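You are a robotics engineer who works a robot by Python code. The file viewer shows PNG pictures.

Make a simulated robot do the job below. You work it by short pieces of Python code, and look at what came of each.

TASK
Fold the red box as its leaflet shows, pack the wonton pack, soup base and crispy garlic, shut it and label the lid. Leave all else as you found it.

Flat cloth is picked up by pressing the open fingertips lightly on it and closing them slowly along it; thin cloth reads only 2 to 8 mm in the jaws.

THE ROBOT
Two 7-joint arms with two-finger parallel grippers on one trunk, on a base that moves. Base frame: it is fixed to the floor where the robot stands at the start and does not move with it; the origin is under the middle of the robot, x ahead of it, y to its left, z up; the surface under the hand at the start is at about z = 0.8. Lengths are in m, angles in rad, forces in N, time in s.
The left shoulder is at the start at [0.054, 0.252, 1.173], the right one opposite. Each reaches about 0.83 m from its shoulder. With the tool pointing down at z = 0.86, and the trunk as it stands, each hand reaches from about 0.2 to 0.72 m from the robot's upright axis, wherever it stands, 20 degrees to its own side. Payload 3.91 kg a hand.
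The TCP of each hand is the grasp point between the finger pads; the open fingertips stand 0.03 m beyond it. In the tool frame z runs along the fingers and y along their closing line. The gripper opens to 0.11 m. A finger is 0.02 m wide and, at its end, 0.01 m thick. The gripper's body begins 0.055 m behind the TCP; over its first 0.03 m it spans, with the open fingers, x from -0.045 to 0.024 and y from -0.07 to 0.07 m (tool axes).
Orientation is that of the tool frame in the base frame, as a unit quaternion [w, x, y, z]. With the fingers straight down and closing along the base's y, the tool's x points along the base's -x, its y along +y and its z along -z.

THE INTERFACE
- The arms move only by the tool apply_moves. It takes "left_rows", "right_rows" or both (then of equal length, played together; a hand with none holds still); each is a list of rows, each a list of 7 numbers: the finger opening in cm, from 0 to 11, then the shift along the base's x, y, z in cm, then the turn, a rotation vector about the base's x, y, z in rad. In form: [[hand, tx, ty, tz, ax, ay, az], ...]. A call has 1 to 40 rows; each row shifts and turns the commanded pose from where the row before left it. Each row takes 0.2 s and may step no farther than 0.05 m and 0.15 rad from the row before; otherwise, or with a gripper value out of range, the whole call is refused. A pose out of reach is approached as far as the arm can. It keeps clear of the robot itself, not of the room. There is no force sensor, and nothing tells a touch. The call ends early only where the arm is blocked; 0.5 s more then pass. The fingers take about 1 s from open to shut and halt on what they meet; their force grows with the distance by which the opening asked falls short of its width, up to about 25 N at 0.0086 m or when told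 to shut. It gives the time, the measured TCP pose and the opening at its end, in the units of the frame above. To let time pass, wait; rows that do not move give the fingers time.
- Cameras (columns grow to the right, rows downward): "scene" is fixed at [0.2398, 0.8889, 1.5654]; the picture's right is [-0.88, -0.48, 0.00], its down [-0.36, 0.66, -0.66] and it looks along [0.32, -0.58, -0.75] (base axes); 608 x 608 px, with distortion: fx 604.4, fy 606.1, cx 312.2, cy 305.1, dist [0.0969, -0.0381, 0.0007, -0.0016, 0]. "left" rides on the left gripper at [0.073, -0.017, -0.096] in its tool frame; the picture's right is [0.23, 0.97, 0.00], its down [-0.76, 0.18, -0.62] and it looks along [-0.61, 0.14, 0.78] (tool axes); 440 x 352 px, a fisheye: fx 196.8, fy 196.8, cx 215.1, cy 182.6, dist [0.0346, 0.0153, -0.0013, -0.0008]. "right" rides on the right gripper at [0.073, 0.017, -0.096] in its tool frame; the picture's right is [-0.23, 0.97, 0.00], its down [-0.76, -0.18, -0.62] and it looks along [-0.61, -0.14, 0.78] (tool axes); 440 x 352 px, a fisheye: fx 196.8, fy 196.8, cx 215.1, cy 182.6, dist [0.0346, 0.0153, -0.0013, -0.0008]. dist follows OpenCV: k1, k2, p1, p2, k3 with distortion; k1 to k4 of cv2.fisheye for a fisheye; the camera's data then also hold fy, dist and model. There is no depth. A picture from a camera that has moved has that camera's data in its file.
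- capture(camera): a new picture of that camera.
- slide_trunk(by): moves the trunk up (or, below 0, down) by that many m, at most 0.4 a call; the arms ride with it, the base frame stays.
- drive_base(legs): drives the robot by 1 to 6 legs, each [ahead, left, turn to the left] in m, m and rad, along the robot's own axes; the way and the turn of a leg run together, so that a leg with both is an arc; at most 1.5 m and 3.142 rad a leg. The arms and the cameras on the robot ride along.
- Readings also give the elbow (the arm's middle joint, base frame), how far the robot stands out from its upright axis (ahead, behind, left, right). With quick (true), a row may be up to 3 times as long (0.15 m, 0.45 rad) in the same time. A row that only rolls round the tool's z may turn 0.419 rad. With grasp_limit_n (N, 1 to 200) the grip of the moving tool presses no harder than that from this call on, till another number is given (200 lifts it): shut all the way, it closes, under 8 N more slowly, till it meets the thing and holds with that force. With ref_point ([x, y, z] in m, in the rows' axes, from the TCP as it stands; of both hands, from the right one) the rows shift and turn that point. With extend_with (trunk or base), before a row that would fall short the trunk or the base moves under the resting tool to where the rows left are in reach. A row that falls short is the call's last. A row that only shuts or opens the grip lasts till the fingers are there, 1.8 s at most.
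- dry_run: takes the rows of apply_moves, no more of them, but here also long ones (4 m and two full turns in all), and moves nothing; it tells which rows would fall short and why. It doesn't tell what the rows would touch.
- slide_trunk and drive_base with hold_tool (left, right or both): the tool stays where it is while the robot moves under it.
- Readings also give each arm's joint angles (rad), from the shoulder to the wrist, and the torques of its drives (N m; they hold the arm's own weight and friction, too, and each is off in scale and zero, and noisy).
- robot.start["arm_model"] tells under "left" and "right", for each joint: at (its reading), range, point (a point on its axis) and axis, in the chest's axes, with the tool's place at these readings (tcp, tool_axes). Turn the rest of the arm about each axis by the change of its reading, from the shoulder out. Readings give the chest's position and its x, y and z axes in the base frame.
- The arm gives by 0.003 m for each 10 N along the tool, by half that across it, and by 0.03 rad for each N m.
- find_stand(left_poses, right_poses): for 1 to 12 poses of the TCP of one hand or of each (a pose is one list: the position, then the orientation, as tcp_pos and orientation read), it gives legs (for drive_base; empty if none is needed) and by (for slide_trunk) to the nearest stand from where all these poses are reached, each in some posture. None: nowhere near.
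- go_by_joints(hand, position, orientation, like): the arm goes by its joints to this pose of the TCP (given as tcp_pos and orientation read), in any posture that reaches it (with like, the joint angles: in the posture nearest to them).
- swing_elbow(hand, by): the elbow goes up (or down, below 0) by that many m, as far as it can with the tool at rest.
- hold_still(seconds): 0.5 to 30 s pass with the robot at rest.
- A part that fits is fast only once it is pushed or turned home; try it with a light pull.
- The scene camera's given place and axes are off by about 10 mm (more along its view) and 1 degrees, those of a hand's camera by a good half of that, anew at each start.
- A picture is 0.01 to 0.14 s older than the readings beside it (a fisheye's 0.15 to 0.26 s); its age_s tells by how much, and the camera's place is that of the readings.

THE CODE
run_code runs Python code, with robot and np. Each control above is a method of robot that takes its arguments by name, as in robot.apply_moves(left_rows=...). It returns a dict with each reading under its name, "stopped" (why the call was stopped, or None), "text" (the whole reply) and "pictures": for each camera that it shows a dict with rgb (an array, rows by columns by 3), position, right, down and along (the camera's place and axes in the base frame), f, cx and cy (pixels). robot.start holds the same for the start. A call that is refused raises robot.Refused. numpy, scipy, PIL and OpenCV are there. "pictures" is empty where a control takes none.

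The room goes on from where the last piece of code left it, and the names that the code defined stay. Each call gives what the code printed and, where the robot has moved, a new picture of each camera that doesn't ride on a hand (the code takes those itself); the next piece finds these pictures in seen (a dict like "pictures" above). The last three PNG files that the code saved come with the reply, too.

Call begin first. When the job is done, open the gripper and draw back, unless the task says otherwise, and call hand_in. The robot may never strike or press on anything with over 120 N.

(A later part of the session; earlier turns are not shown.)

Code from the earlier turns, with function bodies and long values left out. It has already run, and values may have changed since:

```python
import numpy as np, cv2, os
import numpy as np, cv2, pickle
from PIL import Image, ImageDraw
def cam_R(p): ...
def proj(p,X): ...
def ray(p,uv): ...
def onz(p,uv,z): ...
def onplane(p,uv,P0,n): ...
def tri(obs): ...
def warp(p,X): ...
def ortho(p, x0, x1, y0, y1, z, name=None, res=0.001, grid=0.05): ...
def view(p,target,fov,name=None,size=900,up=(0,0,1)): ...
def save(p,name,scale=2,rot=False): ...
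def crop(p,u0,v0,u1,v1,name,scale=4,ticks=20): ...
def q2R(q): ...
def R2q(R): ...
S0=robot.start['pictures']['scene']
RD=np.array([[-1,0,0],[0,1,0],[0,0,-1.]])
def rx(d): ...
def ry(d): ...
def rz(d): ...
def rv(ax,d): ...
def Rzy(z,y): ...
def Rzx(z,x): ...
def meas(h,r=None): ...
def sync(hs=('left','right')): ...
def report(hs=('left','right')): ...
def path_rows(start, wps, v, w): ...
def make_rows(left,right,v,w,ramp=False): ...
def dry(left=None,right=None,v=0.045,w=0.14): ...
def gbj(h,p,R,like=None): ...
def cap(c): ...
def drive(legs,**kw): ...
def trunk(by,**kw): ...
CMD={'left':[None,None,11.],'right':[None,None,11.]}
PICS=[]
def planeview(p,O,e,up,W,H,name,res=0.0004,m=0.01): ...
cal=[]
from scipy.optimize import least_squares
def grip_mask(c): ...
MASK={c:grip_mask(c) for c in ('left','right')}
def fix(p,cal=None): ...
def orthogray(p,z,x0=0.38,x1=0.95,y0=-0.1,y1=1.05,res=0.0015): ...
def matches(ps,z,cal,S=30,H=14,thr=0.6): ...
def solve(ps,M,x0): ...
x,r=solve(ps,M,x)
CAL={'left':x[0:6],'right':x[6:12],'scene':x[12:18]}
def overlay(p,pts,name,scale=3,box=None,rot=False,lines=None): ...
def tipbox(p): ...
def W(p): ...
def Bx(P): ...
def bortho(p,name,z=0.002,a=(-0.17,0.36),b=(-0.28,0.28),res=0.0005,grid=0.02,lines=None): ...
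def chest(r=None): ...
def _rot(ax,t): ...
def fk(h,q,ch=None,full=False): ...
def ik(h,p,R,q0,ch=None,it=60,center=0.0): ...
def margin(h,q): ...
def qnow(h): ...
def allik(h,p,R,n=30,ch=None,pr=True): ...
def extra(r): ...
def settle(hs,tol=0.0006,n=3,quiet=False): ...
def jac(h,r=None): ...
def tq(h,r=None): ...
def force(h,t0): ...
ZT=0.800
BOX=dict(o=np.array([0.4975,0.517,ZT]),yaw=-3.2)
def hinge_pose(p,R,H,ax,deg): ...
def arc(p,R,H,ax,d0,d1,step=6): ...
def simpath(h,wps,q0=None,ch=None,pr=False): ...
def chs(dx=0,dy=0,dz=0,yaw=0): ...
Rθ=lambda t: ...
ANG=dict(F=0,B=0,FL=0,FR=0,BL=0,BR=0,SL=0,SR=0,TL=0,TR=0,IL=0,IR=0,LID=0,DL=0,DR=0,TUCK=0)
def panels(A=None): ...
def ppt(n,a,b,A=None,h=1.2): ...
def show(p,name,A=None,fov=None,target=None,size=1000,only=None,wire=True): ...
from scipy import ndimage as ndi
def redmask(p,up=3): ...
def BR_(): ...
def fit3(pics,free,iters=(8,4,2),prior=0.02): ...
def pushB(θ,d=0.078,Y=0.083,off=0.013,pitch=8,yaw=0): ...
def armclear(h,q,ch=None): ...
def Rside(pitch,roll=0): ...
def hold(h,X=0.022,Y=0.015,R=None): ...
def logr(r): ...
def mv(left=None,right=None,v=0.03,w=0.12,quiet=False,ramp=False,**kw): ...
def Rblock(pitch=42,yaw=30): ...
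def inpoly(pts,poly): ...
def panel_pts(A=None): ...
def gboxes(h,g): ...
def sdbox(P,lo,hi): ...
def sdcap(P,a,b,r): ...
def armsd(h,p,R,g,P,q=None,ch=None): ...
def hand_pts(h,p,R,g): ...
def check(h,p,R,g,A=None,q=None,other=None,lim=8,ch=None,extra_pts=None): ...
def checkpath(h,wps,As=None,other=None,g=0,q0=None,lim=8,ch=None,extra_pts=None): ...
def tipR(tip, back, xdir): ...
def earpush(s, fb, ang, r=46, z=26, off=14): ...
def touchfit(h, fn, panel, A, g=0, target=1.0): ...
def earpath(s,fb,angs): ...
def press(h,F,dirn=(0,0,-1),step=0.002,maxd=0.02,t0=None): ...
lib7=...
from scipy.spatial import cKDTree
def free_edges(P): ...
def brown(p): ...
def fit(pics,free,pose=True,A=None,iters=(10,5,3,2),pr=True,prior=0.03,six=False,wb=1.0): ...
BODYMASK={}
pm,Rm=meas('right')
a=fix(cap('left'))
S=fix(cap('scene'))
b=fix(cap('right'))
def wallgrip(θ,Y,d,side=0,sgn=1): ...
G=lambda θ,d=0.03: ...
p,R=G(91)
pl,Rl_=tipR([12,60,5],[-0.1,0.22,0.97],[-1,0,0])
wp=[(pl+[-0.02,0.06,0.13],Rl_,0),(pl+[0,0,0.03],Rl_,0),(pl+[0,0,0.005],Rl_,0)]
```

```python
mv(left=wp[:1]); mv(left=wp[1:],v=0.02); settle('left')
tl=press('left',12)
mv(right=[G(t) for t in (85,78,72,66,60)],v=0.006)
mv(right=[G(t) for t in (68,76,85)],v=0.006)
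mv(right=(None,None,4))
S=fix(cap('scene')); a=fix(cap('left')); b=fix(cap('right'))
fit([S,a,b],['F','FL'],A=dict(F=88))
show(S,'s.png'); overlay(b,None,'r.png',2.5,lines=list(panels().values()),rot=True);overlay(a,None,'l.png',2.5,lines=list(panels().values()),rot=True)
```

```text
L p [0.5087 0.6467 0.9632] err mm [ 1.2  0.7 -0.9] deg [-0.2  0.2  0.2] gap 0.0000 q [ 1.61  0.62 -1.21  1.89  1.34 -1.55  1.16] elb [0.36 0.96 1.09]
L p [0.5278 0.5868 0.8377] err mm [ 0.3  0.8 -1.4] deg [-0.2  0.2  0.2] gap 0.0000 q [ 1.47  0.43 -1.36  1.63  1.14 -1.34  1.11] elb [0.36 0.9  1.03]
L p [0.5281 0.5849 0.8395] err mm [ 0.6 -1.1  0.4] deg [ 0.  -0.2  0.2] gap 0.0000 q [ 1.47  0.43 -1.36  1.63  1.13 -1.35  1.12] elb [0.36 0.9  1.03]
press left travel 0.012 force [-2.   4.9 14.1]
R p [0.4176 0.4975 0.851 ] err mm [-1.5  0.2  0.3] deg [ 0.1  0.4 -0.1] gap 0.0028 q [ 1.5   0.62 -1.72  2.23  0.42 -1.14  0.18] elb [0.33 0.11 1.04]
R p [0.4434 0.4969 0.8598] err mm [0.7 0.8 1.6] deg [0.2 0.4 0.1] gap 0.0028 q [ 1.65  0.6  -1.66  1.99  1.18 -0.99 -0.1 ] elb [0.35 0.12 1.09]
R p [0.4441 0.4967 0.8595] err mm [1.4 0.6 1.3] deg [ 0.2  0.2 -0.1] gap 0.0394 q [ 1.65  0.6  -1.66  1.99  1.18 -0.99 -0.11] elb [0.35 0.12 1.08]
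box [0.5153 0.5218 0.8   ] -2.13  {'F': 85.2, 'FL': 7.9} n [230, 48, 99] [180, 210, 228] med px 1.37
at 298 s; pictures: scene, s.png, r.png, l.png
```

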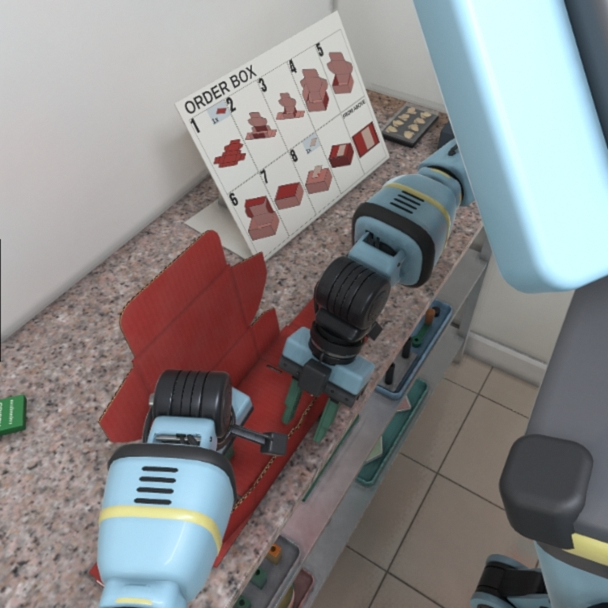

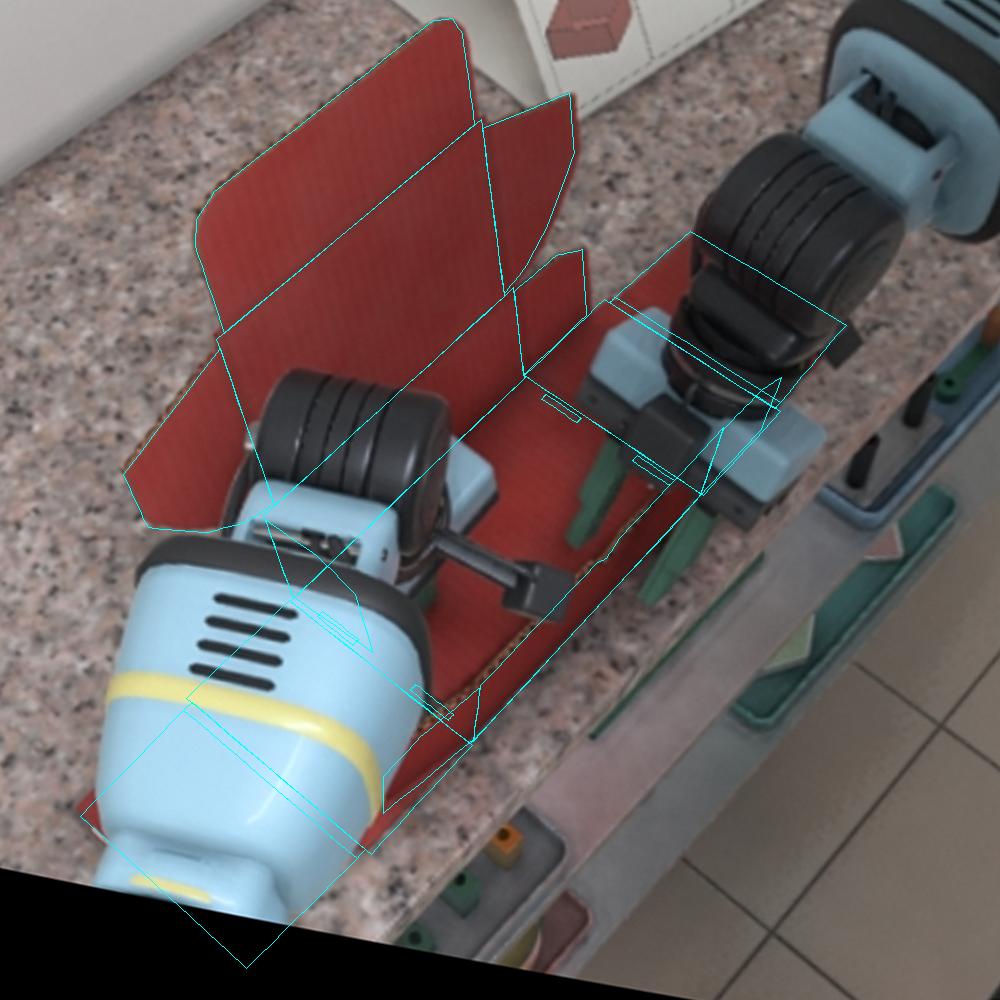

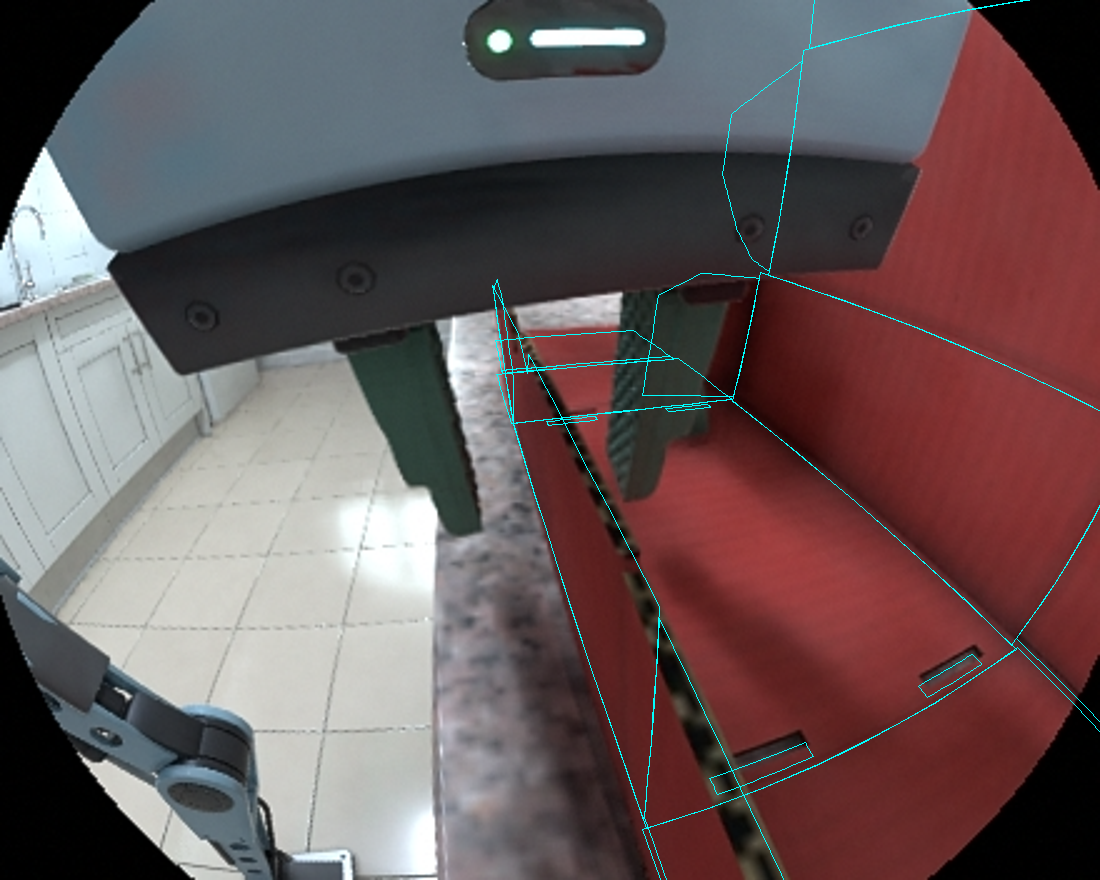

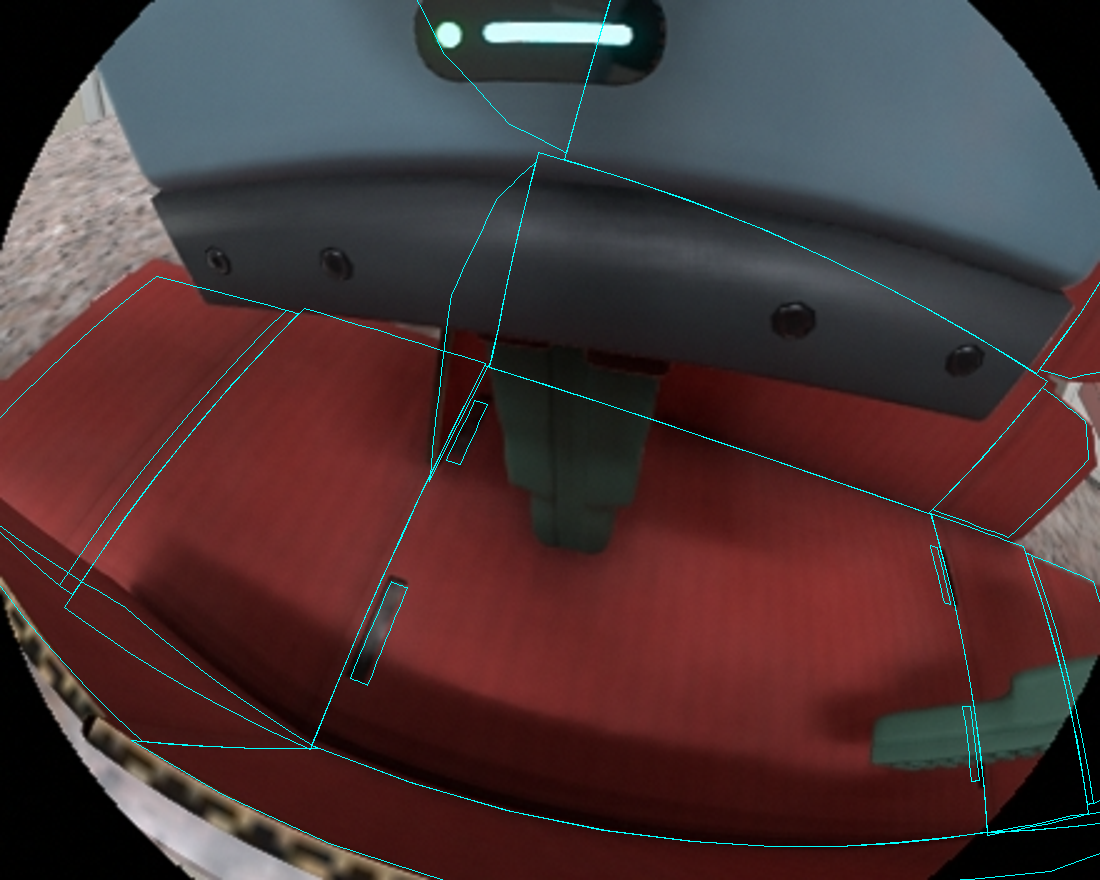

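```python
def orthogray(p,z,x0=0.38,x1=0.95,y0=-0.1,y1=1.05,res=0.0015):
    xs=np.arange(x1,x0,-res); ys=np.arange(y1,y0,-res); A,B=np.meshgrid(xs,ys,indexing='ij'); X=np.stack([A,B,np.full_like(A,z)],-1)
    m=proj(p,X).astype(np.float32)
    if p['cam']=='scene': mk0=np.ones((608,608),np.uint8)*255
    else:
        mk0=MASK[p['cam']].copy() if p['gap']>0.1 else BODYMASK[p['cam']].copy()
    bl=cv2.GaussianBlur(p['rgb'].astype(np.float32),(0,0),2.5); s=bl.sum(-1)+10; rd=(bl[...,0]-(bl[...,1]+bl[...,2])/2)/s
    mk0[(rd>0.09)|(rd<-0.03)|(s<150)]=0
    im=cv2.remap(p['rgb'],m[...,0],m[...,1],cv2.INTER_CUBIC); mk=cv2.remap(mk0,m[...,0],m[...,1],cv2.INTER_NEAREST)>0
    if p['cam']!='scene':
        d=X-p['position']; dist=np.linalg.norm(d,axis=-1); mk&=(dist**2/np.abs(d[...,2])<0.6)
    mk&=~((A>0.58)&(B<0.27)); mk&=A>0.39+0.055*(B-0.15)
    g=im.astype(np.float32).mean(-1); g=cv2.GaussianBlur(g,(0,0),1.0)-cv2.GaussianBlur(g,(0,0),6)
    return g,mk,X
import time; t_=time.time()
hp_=[p for p in PICS if p['cam']!='scene']
sp_=[S0,[p for p in PICS if p['cam']=='scene'][-2],[p for p in PICS if p['cam']=='scene'][2]]
hp_=[p for p in hp_ if orthogray(fix(p),0.8)[1].sum()>6000]
print(len(hp_))
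# drop near-duplicates
keep=[]
for p in hp_:
    if all(q['cam']!=p['cam'] or np.linalg.norm(q['position']-p['position'])>0.02 for q in keep): keep.append(p)
ps=sp_+keep; print(len(ps))
M=matches(ps,0.8,CAL,S=5,H=11,thr=0.7); M=M[M[:,1]>=3]; print(M.shape,time.time()-t_)
def solve(ps,M,x0):
    I=M[:,0].astype(int); J=M[:,1].astype(int)
    def res(x):
        cal={'left':x[0:6],'right':x[6:12],'scene':x[12:18]}; z=x[18]
        A=np.zeros((len(M),3)); B=A.copy()
        for k,p in enumerate(ps):
            f=fix(p,cal)
            if (I==k).any(): A[I==k]=onz(f,M[I==k,2:4],z)
            if (J==k).any(): B[J==k]=onz(f,M[J==k,4:6],z)
        pr=np.r_[x[0:3]/0.006,x[3:6]/0.01,x[6:9]/0.006,x[9:12]/0.01,x[12:15]/0.015,x[15:18]/0.02,(z-0.8)/0.00002]
        return np.r_[((A-B)[:,:2]/0.001).ravel(),pr]
    s=least_squares(res,x0,loss='soft_l1',x_scale=0.01); r=s.fun[:2*len(M)].reshape(-1,2)
    print('median err mm',np.median(np.linalg.norm(r,axis=1)),'z',s.x[18]); return s.x,r
x_old=x.copy(); x2,r=solve(ps,M,np.r_[x[:18],0.8]); print(x_old.round(4)); print(x2.round(4))
for k in range(len(ps)):
    s=(M[:,0]==k); t=(M[:,1]==k); rr_=np.r_[r[s],-r[t]]
    if len(rr_): print(k,ps[k]['cam'],ps[k]['position'].round(2),len(rr_),np.median(rr_,axis=0).round(1))
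```

```text
42
32
(3745, 6) 5.7308149337768555
median err mm 1.34405672959373 z 0.8010601626287942
[ 0.003   0.0086  0.0059  0.0016 -0.0033 -0.0134 -0.0033  0.0036  0.0005 -0.004  -0.0037  0.0027  0.0097 -0.0034  0.0019 -0.0099 -0.0079 -0.009   0.802 ]
[ 0.0044  0.0071  0.0072  0.004   0.0027 -0.0132 -0.0041  0.001   0.0018 -0.0004 -0.0074 -0.0024  0.012  -0.0048  0.0044 -0.007  -0.0052 -0.0108  0.8011]
0 scene [0.24 0.89 1.57] 489 [-0.   0.1]
1 scene [0.24 0.89 1.57] 260 [-0.1  0. ]
2 scene [0.24 0.89 1.57] 244 [-0.   0.1]
3 right [ 0.49 -0.1   1.02] 75 [ 0.  -0.2]
4 left [0.53 0.51 1.19] 51 [ 0.4 -0.3]
5 left [0.49 0.78 1.14] 616 [-0.2  0.8]
6 right [0.5  0.32 1.14] 367 [-0.  -0.8]
7 left [0.53 0.75 1.1 ] 497 [-0.1 -0.5]
8 right [0.51 0.27 1.1 ] 147 [-0.1 -0.6]
9 left [0.5  0.75 1.03] 549 [-0.3  0.6]
10 right [0.52 0.26 1.06] 315 [-0.2 -0.4]
11 left [0.53 0.87 1.15] 598 [ 1.4 -0.4]
12 right [0.51 0.24 1.15] 379 [0.4 0.9]
13 left [0.58 0.87 0.86] 141 [1.3 0.1]
14 left [0.58 0.69 0.93] 200 [0.1 0.1]
15 left [0.51 0.77 1.07] 539 [-1.1 -1. ]
16 right [0.48 0.32 1.08] 338 [-1.7  0.6]
17 left [0.43 0.93 0.91] 145 [-1.2  2.4]
18 left [0.54 0.97 0.89] 308 [-0.3 -0.4]
19 left [0.66 0.82 0.97] 92 [1.  0.6]
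20 left [0.62 0.72 0.95] 22 [ 0.1 -1.1]
21 left [0.58 0.72 0.95] 21 [-0.5 -3.6]
22 left [0.64 0.72 0.93] 24 [0.8 2.8]
23 left [0.54 0.72 0.95] 15 [-2.8  1.8]
24 left [0.52 0.85 1.04] 30 [-0.4  2.1]
25 right [0.36 0.33 1.07] 182 [ 1.1 -0.4]
26 left [0.48 0.75 0.89] 24 [-4.   3.3]
27 left [0.48 0.7  0.92] 38 [ 1.1 -2.2]
28 left [0.48 0.68 1.05] 254 [0.3 1. ]
29 left [0.48 0.91 1.02] 352 [ 1.7 -0.1]
30 right [0.41 0.5  0.91] 16 [0.7 1.2]
31 right [0.4  0.38 1.09] 162 [ 0.7 -0. ]
at 298 s; pictures: none, as the robot has not moved
```

```python
CAL2={'left':x2[0:6],'right':x2[6:12],'scene':x2[12:18]}
def fingerlines(p):
    P,R=p['tool']; g=p['gap']/2; out=[]
    for s in (1,-1):
        out.append([P+R@np.array(v) for v in [(0.01,s*g,-0.04),(0.01,s*g,0.03),(-0.01,s*g,0.03),(-0.01,s*g,-0.04)]])
        out.append([P+R@np.array(v) for v in [(0.01,s*g,0.03),(0.01,s*(g+0.01),0.03),(0.01,s*(g+0.01),0.005),(0.01,s*(g+0.016),0.005),(0.01,s*(g+0.016),-0.04)]])
    return out
cl=[p for p in PICS if p['cam']=='left' and p['gap']<0.002][1]; cr=[p for p in PICS if p['cam']=='right' and p['gap']<0.002][0]
ims=[]
for C in (CAL,CAL2):
    row=[]
    for p,box in ((cal[0],(60,105,350,235)),(cl,(150,105,280,235)),(cal[1],(70,115,360,245)),(cr,(155,115,285,245))):
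        overlay(fix(p,C),None,'t.png',3.5,box,lines=fingerlines(p)); row.append(np.array(Image.open('t.png')))
    ims.append(np.hstack(row[:2])); ims.append(np.hstack(row[2:]))
Image.fromarray(np.vstack([ims[0],ims[2]])).save('c.png'); Image.fromarray(np.vstack([ims[1],ims[3]])).save('c2.png'); os.remove('t.png')
```

```text
at 298 s; pictures: c.png, c2.png
```

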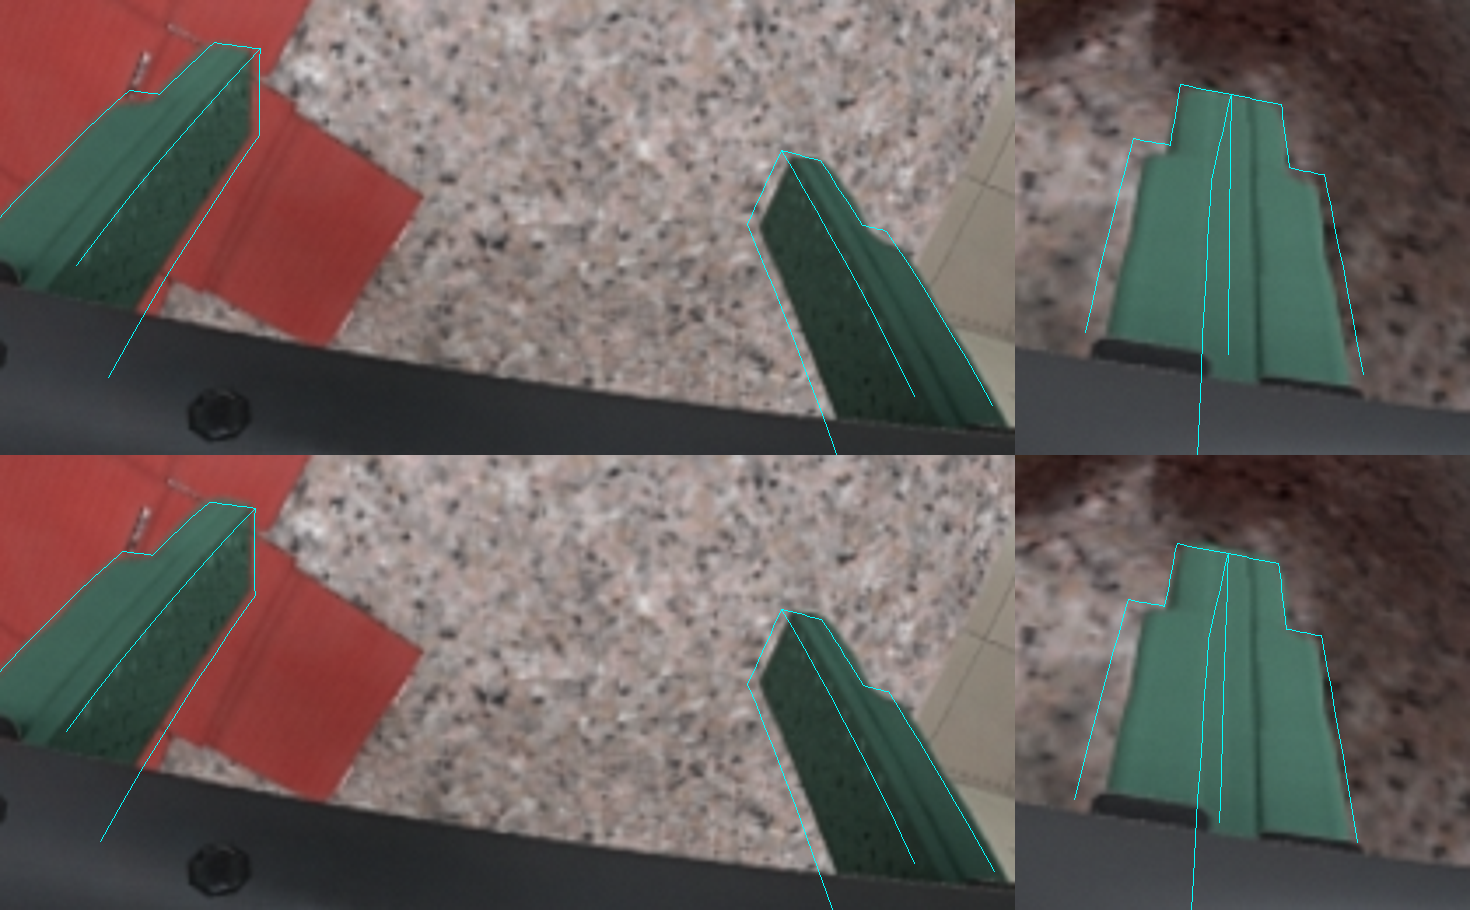

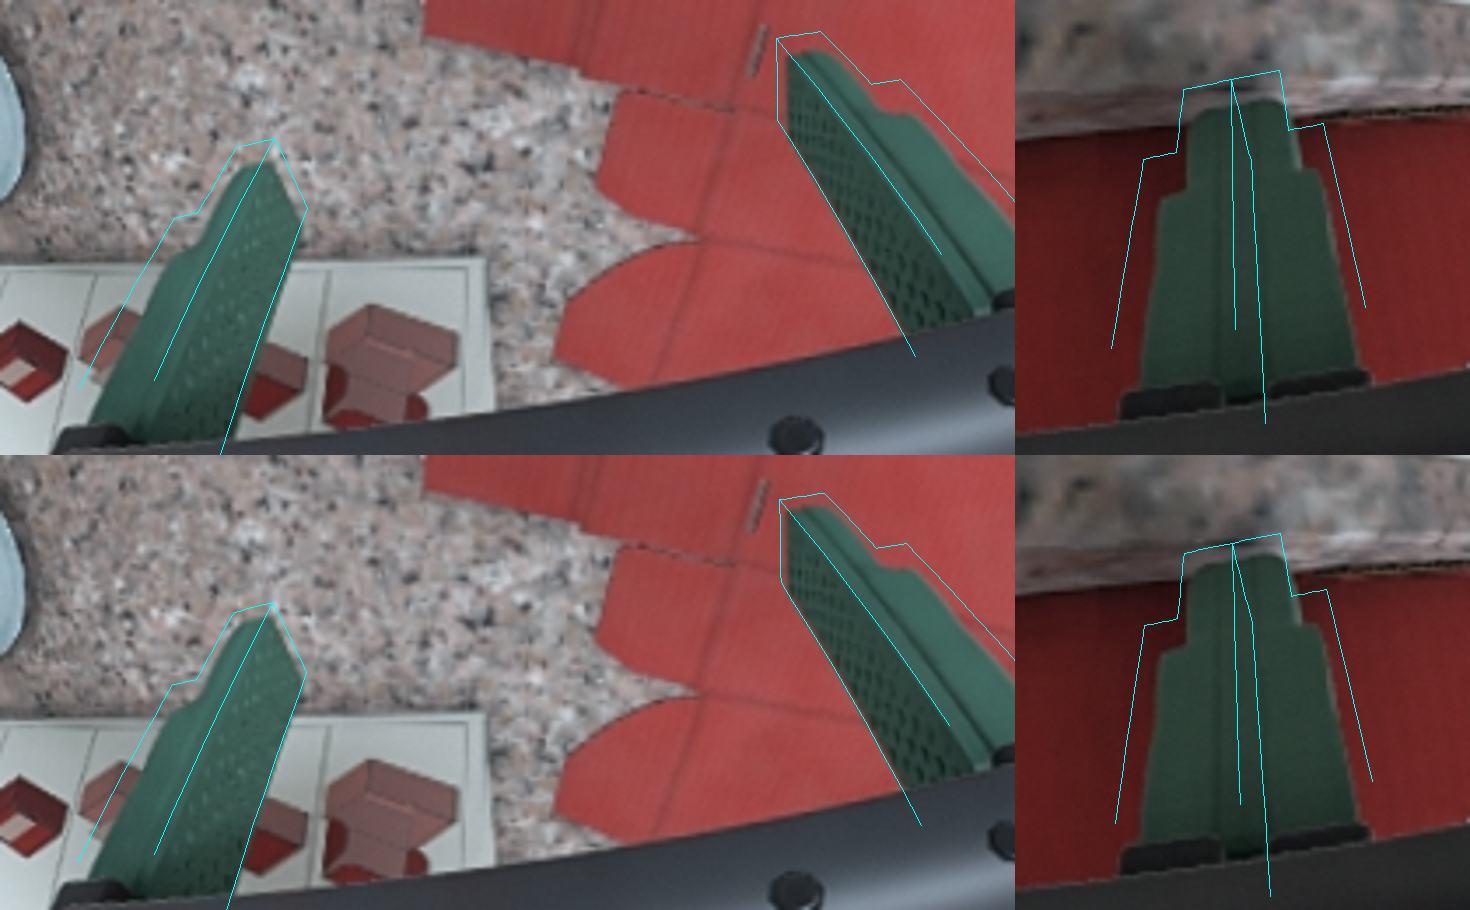

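```python
def px(o,u,v,dx=0): return np.array([o[0]+(u-dx)/3.5-0.5,o[1]+v/3.5-0.5])
FO=[]  # (pic, side, feature, uv)
o=(60,105)
for s,f,u,v in [(-1,'out',215,44),(-1,'in',252,52),(-1,'far',253,125),(-1,'step',128,98),(1,'in',790,156),(1,'out',820,161),(1,'far',759,225),(1,'step',897,246)]: FO.append((cal[0],s,f,px(o,u,v)))
o=(70,115)
for s,f,u,v in [(-1,'in',268,160),(-1,'out',238,170),(-1,'far',305,210),(-1,'step',168,264),(1,'in',787,52),(1,'out',822,52),(1,'far',787,120),(1,'step',915,114)]: FO.append((cal[1],s,f,px(o,u,v)))
for s,f,u,v in [(-1,'out',1182,88),(1,'out',1281,104),(-1,'step',1143,157),(1,'step',1318,175)]: FO.append((cl,s,f,px((150,105),u,v,1015)))
for s,f,u,v in [(-1,'out',1190,114),(1,'out',1283,99),(-1,'step',1160,199),(1,'step',1322,170)]: FO.append((cr,s,f,px((155,115),u,v,1015)))
NOM={'out':[9.5,9.5,29.5],'in':[9.5,0.5,29.5],'far':[-9.5,0.5,29.5],'step':[10,14,3]}; FK_=list(NOM); g0=np.array([NOM[k] for k in FK_]).ravel(); gs=np.array([0.5]*9+[0.5,2,3])
I=M[:,0].astype(int); J=M[:,1].astype(int); cnt=np.bincount(np.r_[I,J],minlength=len(ps)); wt=np.sqrt(12/np.minimum(cnt[I],cnt[J]).clip(40,None))
def res(x):
    cal_={'left':x[0:6],'right':x[6:12],'scene':x[12:18]}; A=np.zeros((len(M),3)); B=A.copy()
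    for k,p in enumerate(ps):
        f=fix(p,cal_)
        if (I==k).any(): A[I==k]=onz(f,M[I==k,2:4],0.8)
        if (J==k).any(): B[J==k]=onz(f,M[J==k,4:6],0.8)
    r=((A-B)[:,:2]/0.0015); r=r/np.sqrt(1+(r**2).sum(1,keepdims=True)/4)*wt[:,None]
    G_=(g0+x[18:]*1000).reshape(4,3); rf=[]
    for p,s,f,uv in FO:
        a_=G_[FK_.index(f)]; X=p['tool'][0]+p['tool'][1]@np.array([a_[0],s*(a_[1]+p['gap']*500),a_[2]])/1000; rf.append((proj(fix(p,cal_),X)-uv)/0.8)
    return np.r_[r.ravel(),np.ravel(rf),x[0:3]/0.006,x[3:6]/0.01,x[6:9]/0.006,x[9:12]/0.01,x[12:15]/0.015,x[15:18]/0.02,x[18:]*1000/gs]
s=least_squares(res,np.r_[x2[:18],np.zeros(12)],x_scale=0.01); x3=s.x; print(x3[:18].round(4)); print((g0+x3[18:]*1000).reshape(4,3).round(1))
print('finger px rms',np.sqrt(np.mean((s.fun[2*len(M):2*len(M)+2*len(FO)]*0.8)**2)))
CAL={'left':x3[0:6],'right':x3[6:12],'scene':x3[12:18]}
S,a,b=[fix(p) for p in PICS[-3:]]
fit([S,a,b],['F','FL','B'],A=dict(F=87))
overlay(b,None,'r.png',2.5,lines=list(panels().values()),rot=True);overlay(a,None,'l.png',2.5,lines=list(panels().values()),rot=True)
```

```text
[ 0.0034  0.008   0.0075  0.0011  0.0009 -0.0127 -0.0049 -0.0023  0.0016  0.0065 -0.0084 -0.0049  0.0152 -0.0036  0.005  -0.0072 -0.0028 -0.0144]
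[[ 9.6  9.4 29.7]
 [ 9.9  1.  29.5]
 [-7.9  0.9 30.5]
 [10.8 13.7 -0.3]]
finger px rms 1.1293541215230278
box [0.5148 0.5216 0.8   ] -2.81  {'F': 85.6, 'FL': 7.8, 'B': 84.0} n [232, 55, 99] [180, 211, 235] med px 0.99
at 298 s; pictures: r.png, l.png
```

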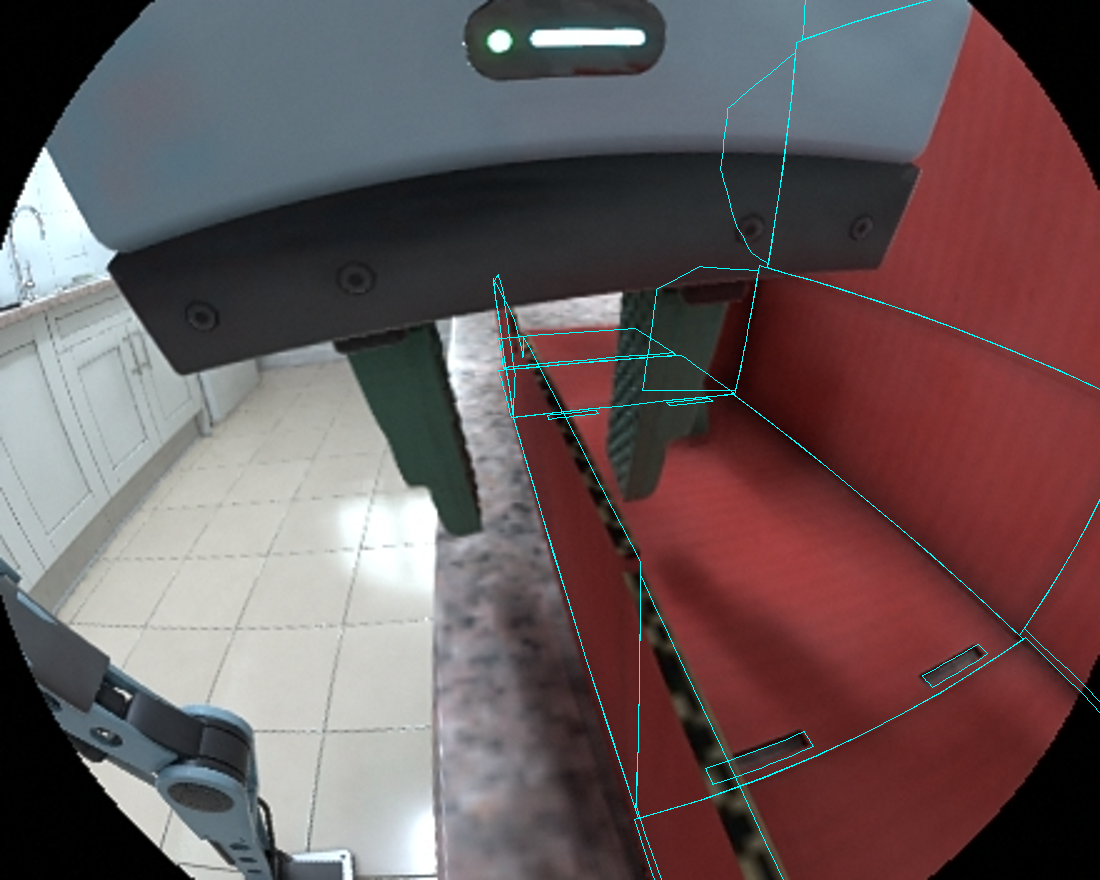

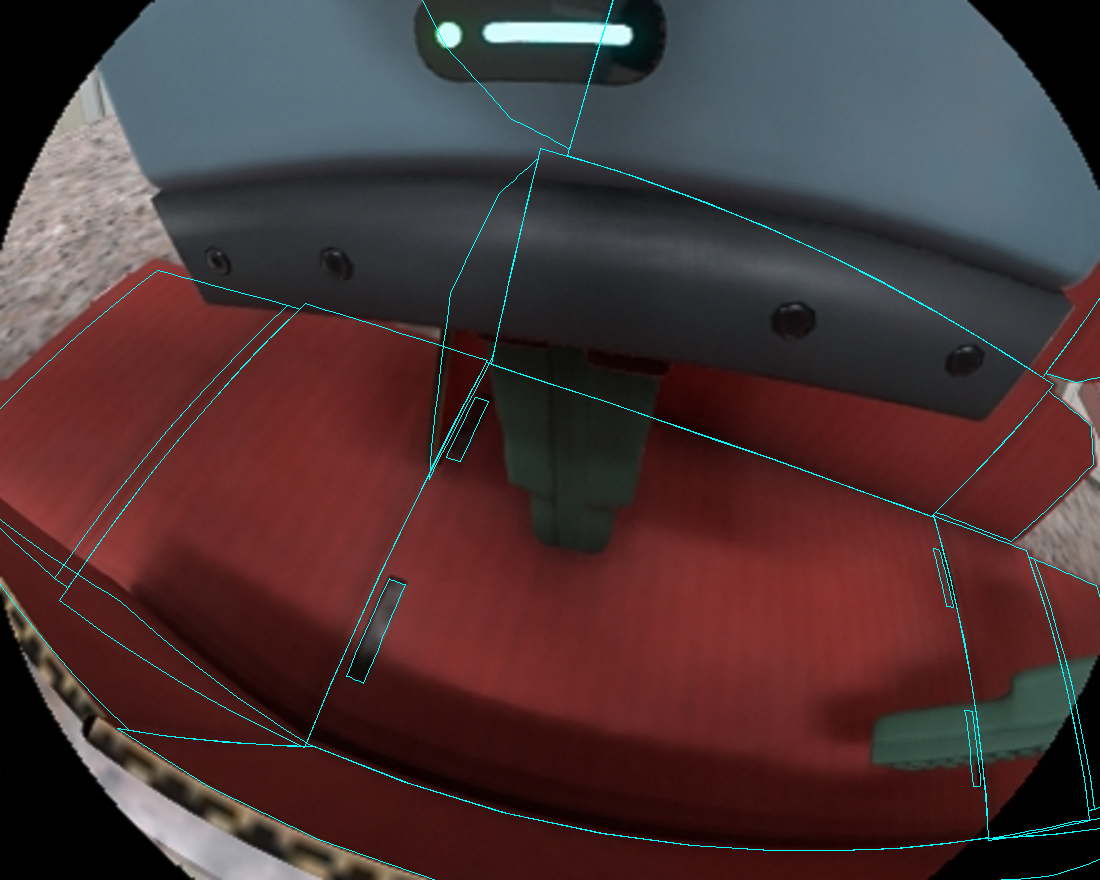

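```python
def gboxes(h,g):
    g=g*10/2; s=-1 if h=='left' else 1
    return {'tip+':((-10,g,0),(10,g+10,30)),'tip-':((-10,-g-10,0),(10,-g,30)),'fin+':((-10.5,g,-55),(10.5,g+14,0)),'fin-':((-10.5,-g-14,-55),(10.5,-g,0)),
            'body':((-24,-71,-112),(24,71,-55)),'motor':((-46,-22,-100),(-24,22,-55)),'flange':((-38,-38,-160),(38,38,-112)),
            'cam':((62,s*17-19,-126),(100,s*17+19,-86)),'brk':((30,s*10-12,-150),(80,s*10+12,-112))}
pm,Rm=meas('left')
mv(left=[(pm+[0,0,0.01],None),(pm+[-0.01,0.01,0.11],None),(pm+[-0.06,0.13,0.11],None)],v=0.02)
G=lambda θ,d=0.028: wallgrip(θ,0.012,d,28)
mv(right=(*G(85),4),v=0.01); settle('right')
mv(right=(None,None,0)); ANG['F']=85
angs=[0,15,30,45,60,75,90,105,120,132]
ep=earpath(1,-1,angs); ps_=earpush(1,-1,-6,off=21,z=28)
wp=[(ps_[0]+[0.01,0.05,0.09],ps_[1]),(ps_[0]+[-0.003,0.03,0.03],ps_[1]),ps_]
checkpath('left',wp+ep,[{}]*3+[dict(FL=t) for t in angs],other=('right',*G(85),0)); r=dry(left=wp+ep)
```

```text
L p [0.4664 0.7144 0.9455] err mm [-0.2 -0.7  1.8] deg [ 0.  -0.2  0.1] gap 0.0000 q [ 1.53  0.87 -1.19  2.1   1.35 -1.49  1.13] elb [0.3  1.02 1.09]
R p [0.4458 0.5236 0.8572] err mm [1.7 0.6 1.7] deg [ 0.1 -0.  -0.2] gap 0.0394 q [ 1.62  0.55 -1.65  1.96  1.15 -0.96 -0.09] elb [0.36 0.14 1.07]
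R p [0.4435 0.5231 0.8563] err mm [-0.6  0.1  0.8] deg [ 0.2 -0.   0.1] gap 0.0394 q [ 1.62  0.55 -1.65  1.96  1.15 -0.96 -0.09] elb [0.36 0.14 1.07]
R p [0.4434 0.5231 0.8565] err mm [-0.7  0.1  1. ] deg [ 0.2 -0.  -0.4] gap 0.0028 q [ 1.62  0.55 -1.65  1.96  1.14 -0.96 -0.08] elb [0.36 0.14 1.07]
0 q [ 1.6  1.  -1.3  2.1  1.5 -1.4 -0.5] m 0.38  []
1 q [ 1.5  0.9 -1.3  2.1  1.4 -1.3 -0.5] m 0.38  []
2 q [ 1.4  0.8 -1.4  2.1  1.3 -1.2 -0.4] m 0.44  []
3 q [ 1.4  0.8 -1.4  2.   1.3 -1.2 -0.5] m 0.47  ['FL/tip+ 6', 'FL/fin+ 1']
4 q [ 1.4  0.8 -1.4  2.   1.3 -1.2 -0.5] m 0.52  ['FL/tip+ 4', 'FL/fin+ 1']
5 q [ 1.5  0.8 -1.4  1.9  1.4 -1.2 -0.5] m 0.58  ['FL/tip+ 2', 'FL/fin+ 1']
6 q [ 1.5  0.8 -1.4  1.9  1.4 -1.2 -0.6] m 0.62  ['FL/tip+ 1', 'FL/tip- 8', 'FL/fin+ 3']
7 q [ 1.5  0.7 -1.4  1.8  1.4 -1.2 -0.6] m 0.67  ['FL/tip+ 1', 'FL/tip- 4', 'FL/fin+ 3']
8 q [ 1.5  0.7 -1.4  1.8  1.4 -1.3 -0.6] m 0.71  ['FL/tip+ 1', 'FL/tip- 3', 'FL/fin+ 8']
9 q [ 1.5  0.7 -1.4  1.8  1.4 -1.3 -0.5] m 0.73  ['FL/tip+ 1', 'FL/tip- 2']
10 q [ 1.5  0.6 -1.4  1.8  1.4 -1.3 -0.5] m 0.74  ['FL/tip+ 2', 'FL/tip- 1', 'FL/fin- 8']
11 q [ 1.5  0.6 -1.4  1.8  1.4 -1.3 -0.5] m 0.75  ['FL/tip+ 5', 'FL/tip- 1', 'FL/fin- 7']
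12 q [ 1.5  0.6 -1.4  1.8  1.3 -1.3 -0.5] m 0.74  ['FL/tip+ 5', 'FL/tip- 1', 'FL/fin- 4']
every row is in reach
at 305 s; pictures: scene
```

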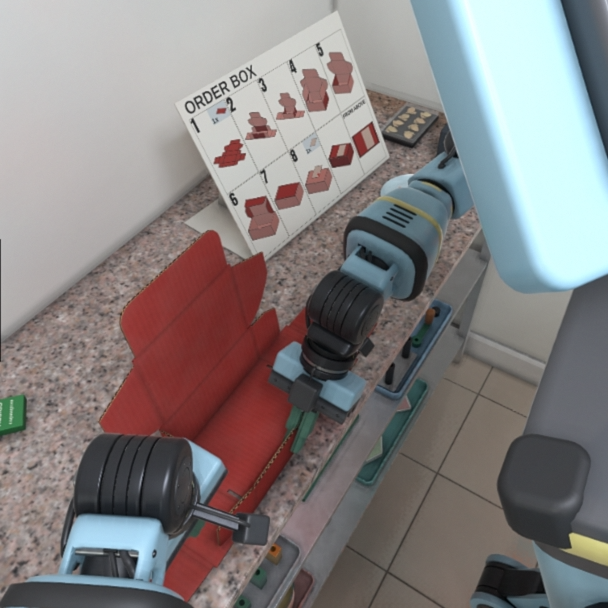

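```python
mv(right=(CMD['right'][0]-[0,0,0.005],None))
mv(left=wp); settle('left'); tl=tq('left')
mv(left=ep[:5],v=0.007); report(['right']); print(force('left',tl).round(1))
a=fix(cap('left')); b=fix(cap('right')); ANG['FL']=60
overlay(a,None,'l.png',2.5,lines=list(panels().values()),rot=True)
```

```text
R p [0.443  0.5232 0.8564] err mm [-1.1  0.2  5.9] deg [ 0.1 -0.3 -0.3] gap 0.0028 q [ 1.61  0.55 -1.65  1.96  1.13 -0.96 -0.07] elb [0.36 0.14 1.07]
L p [0.4273 0.6768 0.8549] err mm [-1.  -2.8 -1.4] deg [-0.3  0.1 -0.1] gap 0.0000 q [ 1.38  0.84 -1.33  2.06  1.29 -1.26 -0.46] elb [0.29 1.02 1.05]
L p [0.4285 0.6797 0.855 ] err mm [ 0.2  0.1 -1.3] deg [-0.1  0.1  0. ] gap 0.0000 q [ 1.38  0.84 -1.33  2.06  1.29 -1.27 -0.46] elb [0.29 1.02 1.05]
L p [0.4884 0.6659 0.8573] err mm [ 0.9 -0.1  1. ] deg [-0.   0.3 -0. ] gap 0.0000 q [ 1.43  0.72 -1.3   1.83  1.35 -1.3  -0.58] elb [0.32 0.98 1.04]
R p [0.444  0.5235 0.8553] err mm [-0.1  0.5  4.8] deg [ 0.2 -0.4 -0.4] gap 0.0028 q [ 1.63  0.54 -1.66  1.96  1.14 -0.94 -0.06] elb [0.36 0.14 1.07]
[-2.7  0.1 -3.7]
at 315 s; pictures: scene, l.png
```

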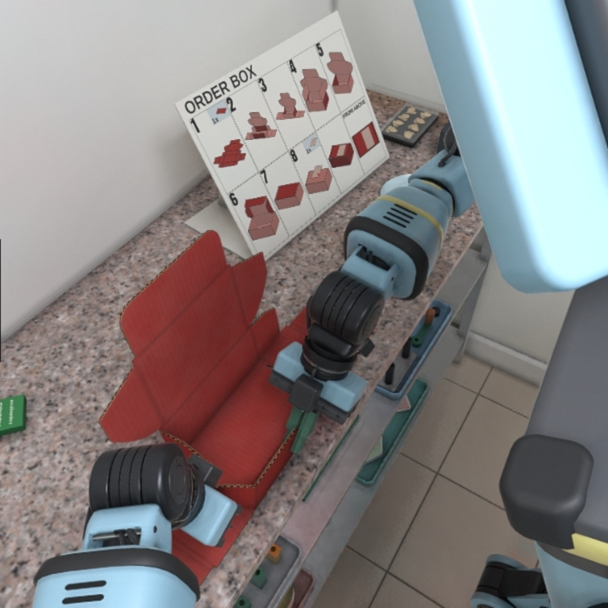

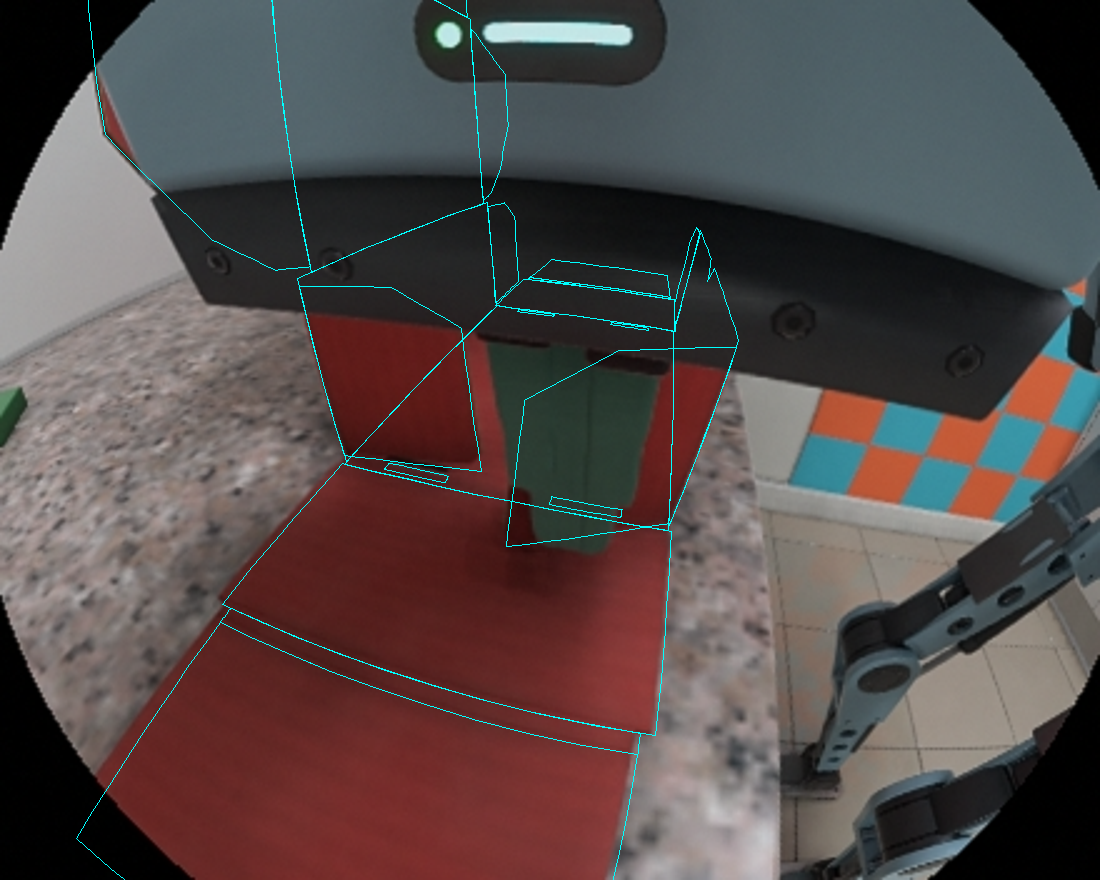

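```python
mv(left=ep[5:],v=0.007); report(['right'])
a=fix(cap('left')); ANG['FL']=130
overlay(a,None,'l0.png',2.5,lines=list(panels().values()),rot=True)
mv(left=earpath(1,-1,[115,100,85,70]),v=0.01)
mv(left=[(CMD['left'][0]+[0,0.02,0.06],None),(W([-0.02,0.13,0.15]),Rzx(BR_()@[0,0.05,-1],BR_()@[0,1,0]),11)])
mv(right=(CMD['right'][0]+[0,0,0.005],None)); mv(right=(None,None,4))
a=fix(cap('left')); S=fix(cap('scene')); b=fix(cap('right'))
fit([S,a,b],['F','FL','B','BL'],A=dict(FL=88))
show(a,'l.png',fov=70,target=W([0.0,0.1,0.04]))
```

```text
L p [0.4925 0.6128 0.8571] err mm [-0.1  2.3  0.8] deg [0.  0.1 0. ] gap 0.0000 q [ 1.47  0.57 -1.34  1.77  1.31 -1.3  -0.49] elb [0.35 0.95 1.04]
R p [0.444  0.5235 0.8553] err mm [-0.1  0.5  4.8] deg [ 0.2 -0.4 -0.4] gap 0.0028 q [ 1.63  0.54 -1.66  1.96  1.14 -0.94 -0.06] elb [0.36 0.14 1.07]
L p [0.4907 0.6604 0.8565] err mm [-1.8  1.1  0.2] deg [-0.1  0.1 -0.2] gap 0.0000 q [ 1.44  0.7  -1.31  1.82  1.35 -1.29 -0.57] elb [0.32 0.98 1.04]
L p [0.5037 0.652  0.9493] err mm [ 2.5 -0.5 -0.7] deg [-0.4 -0.2  0.1] gap 0.1096 q [ 1.73  0.52 -1.38  1.79  1.37 -1.72 -0.37] elb [0.38 0.93 1.11]
R p [0.4441 0.5237 0.8554] err mm [ 0.   0.7 -0.1] deg [ 0.2 -0.  -0.5] gap 0.0028 q [ 1.63  0.54 -1.66  1.96  1.14 -0.95 -0.06] elb [0.36 0.14 1.07]
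R p [0.4441 0.524  0.8558] err mm [0.  1.  0.3] deg [ 0.1  0.  -0. ] gap 0.0399 q [ 1.63  0.54 -1.66  1.96  1.15 -0.94 -0.08] elb [0.36 0.14 1.07]
box [0.5124 0.5213 0.8   ] -3.11  {'F': 85.3, 'FL': 89.1, 'B': 83.5, 'BL': 91.9} n [179, 133, 90] [170, 339, 216] med px 1.02
at 323 s; pictures: scene, l0.png, l.png
```

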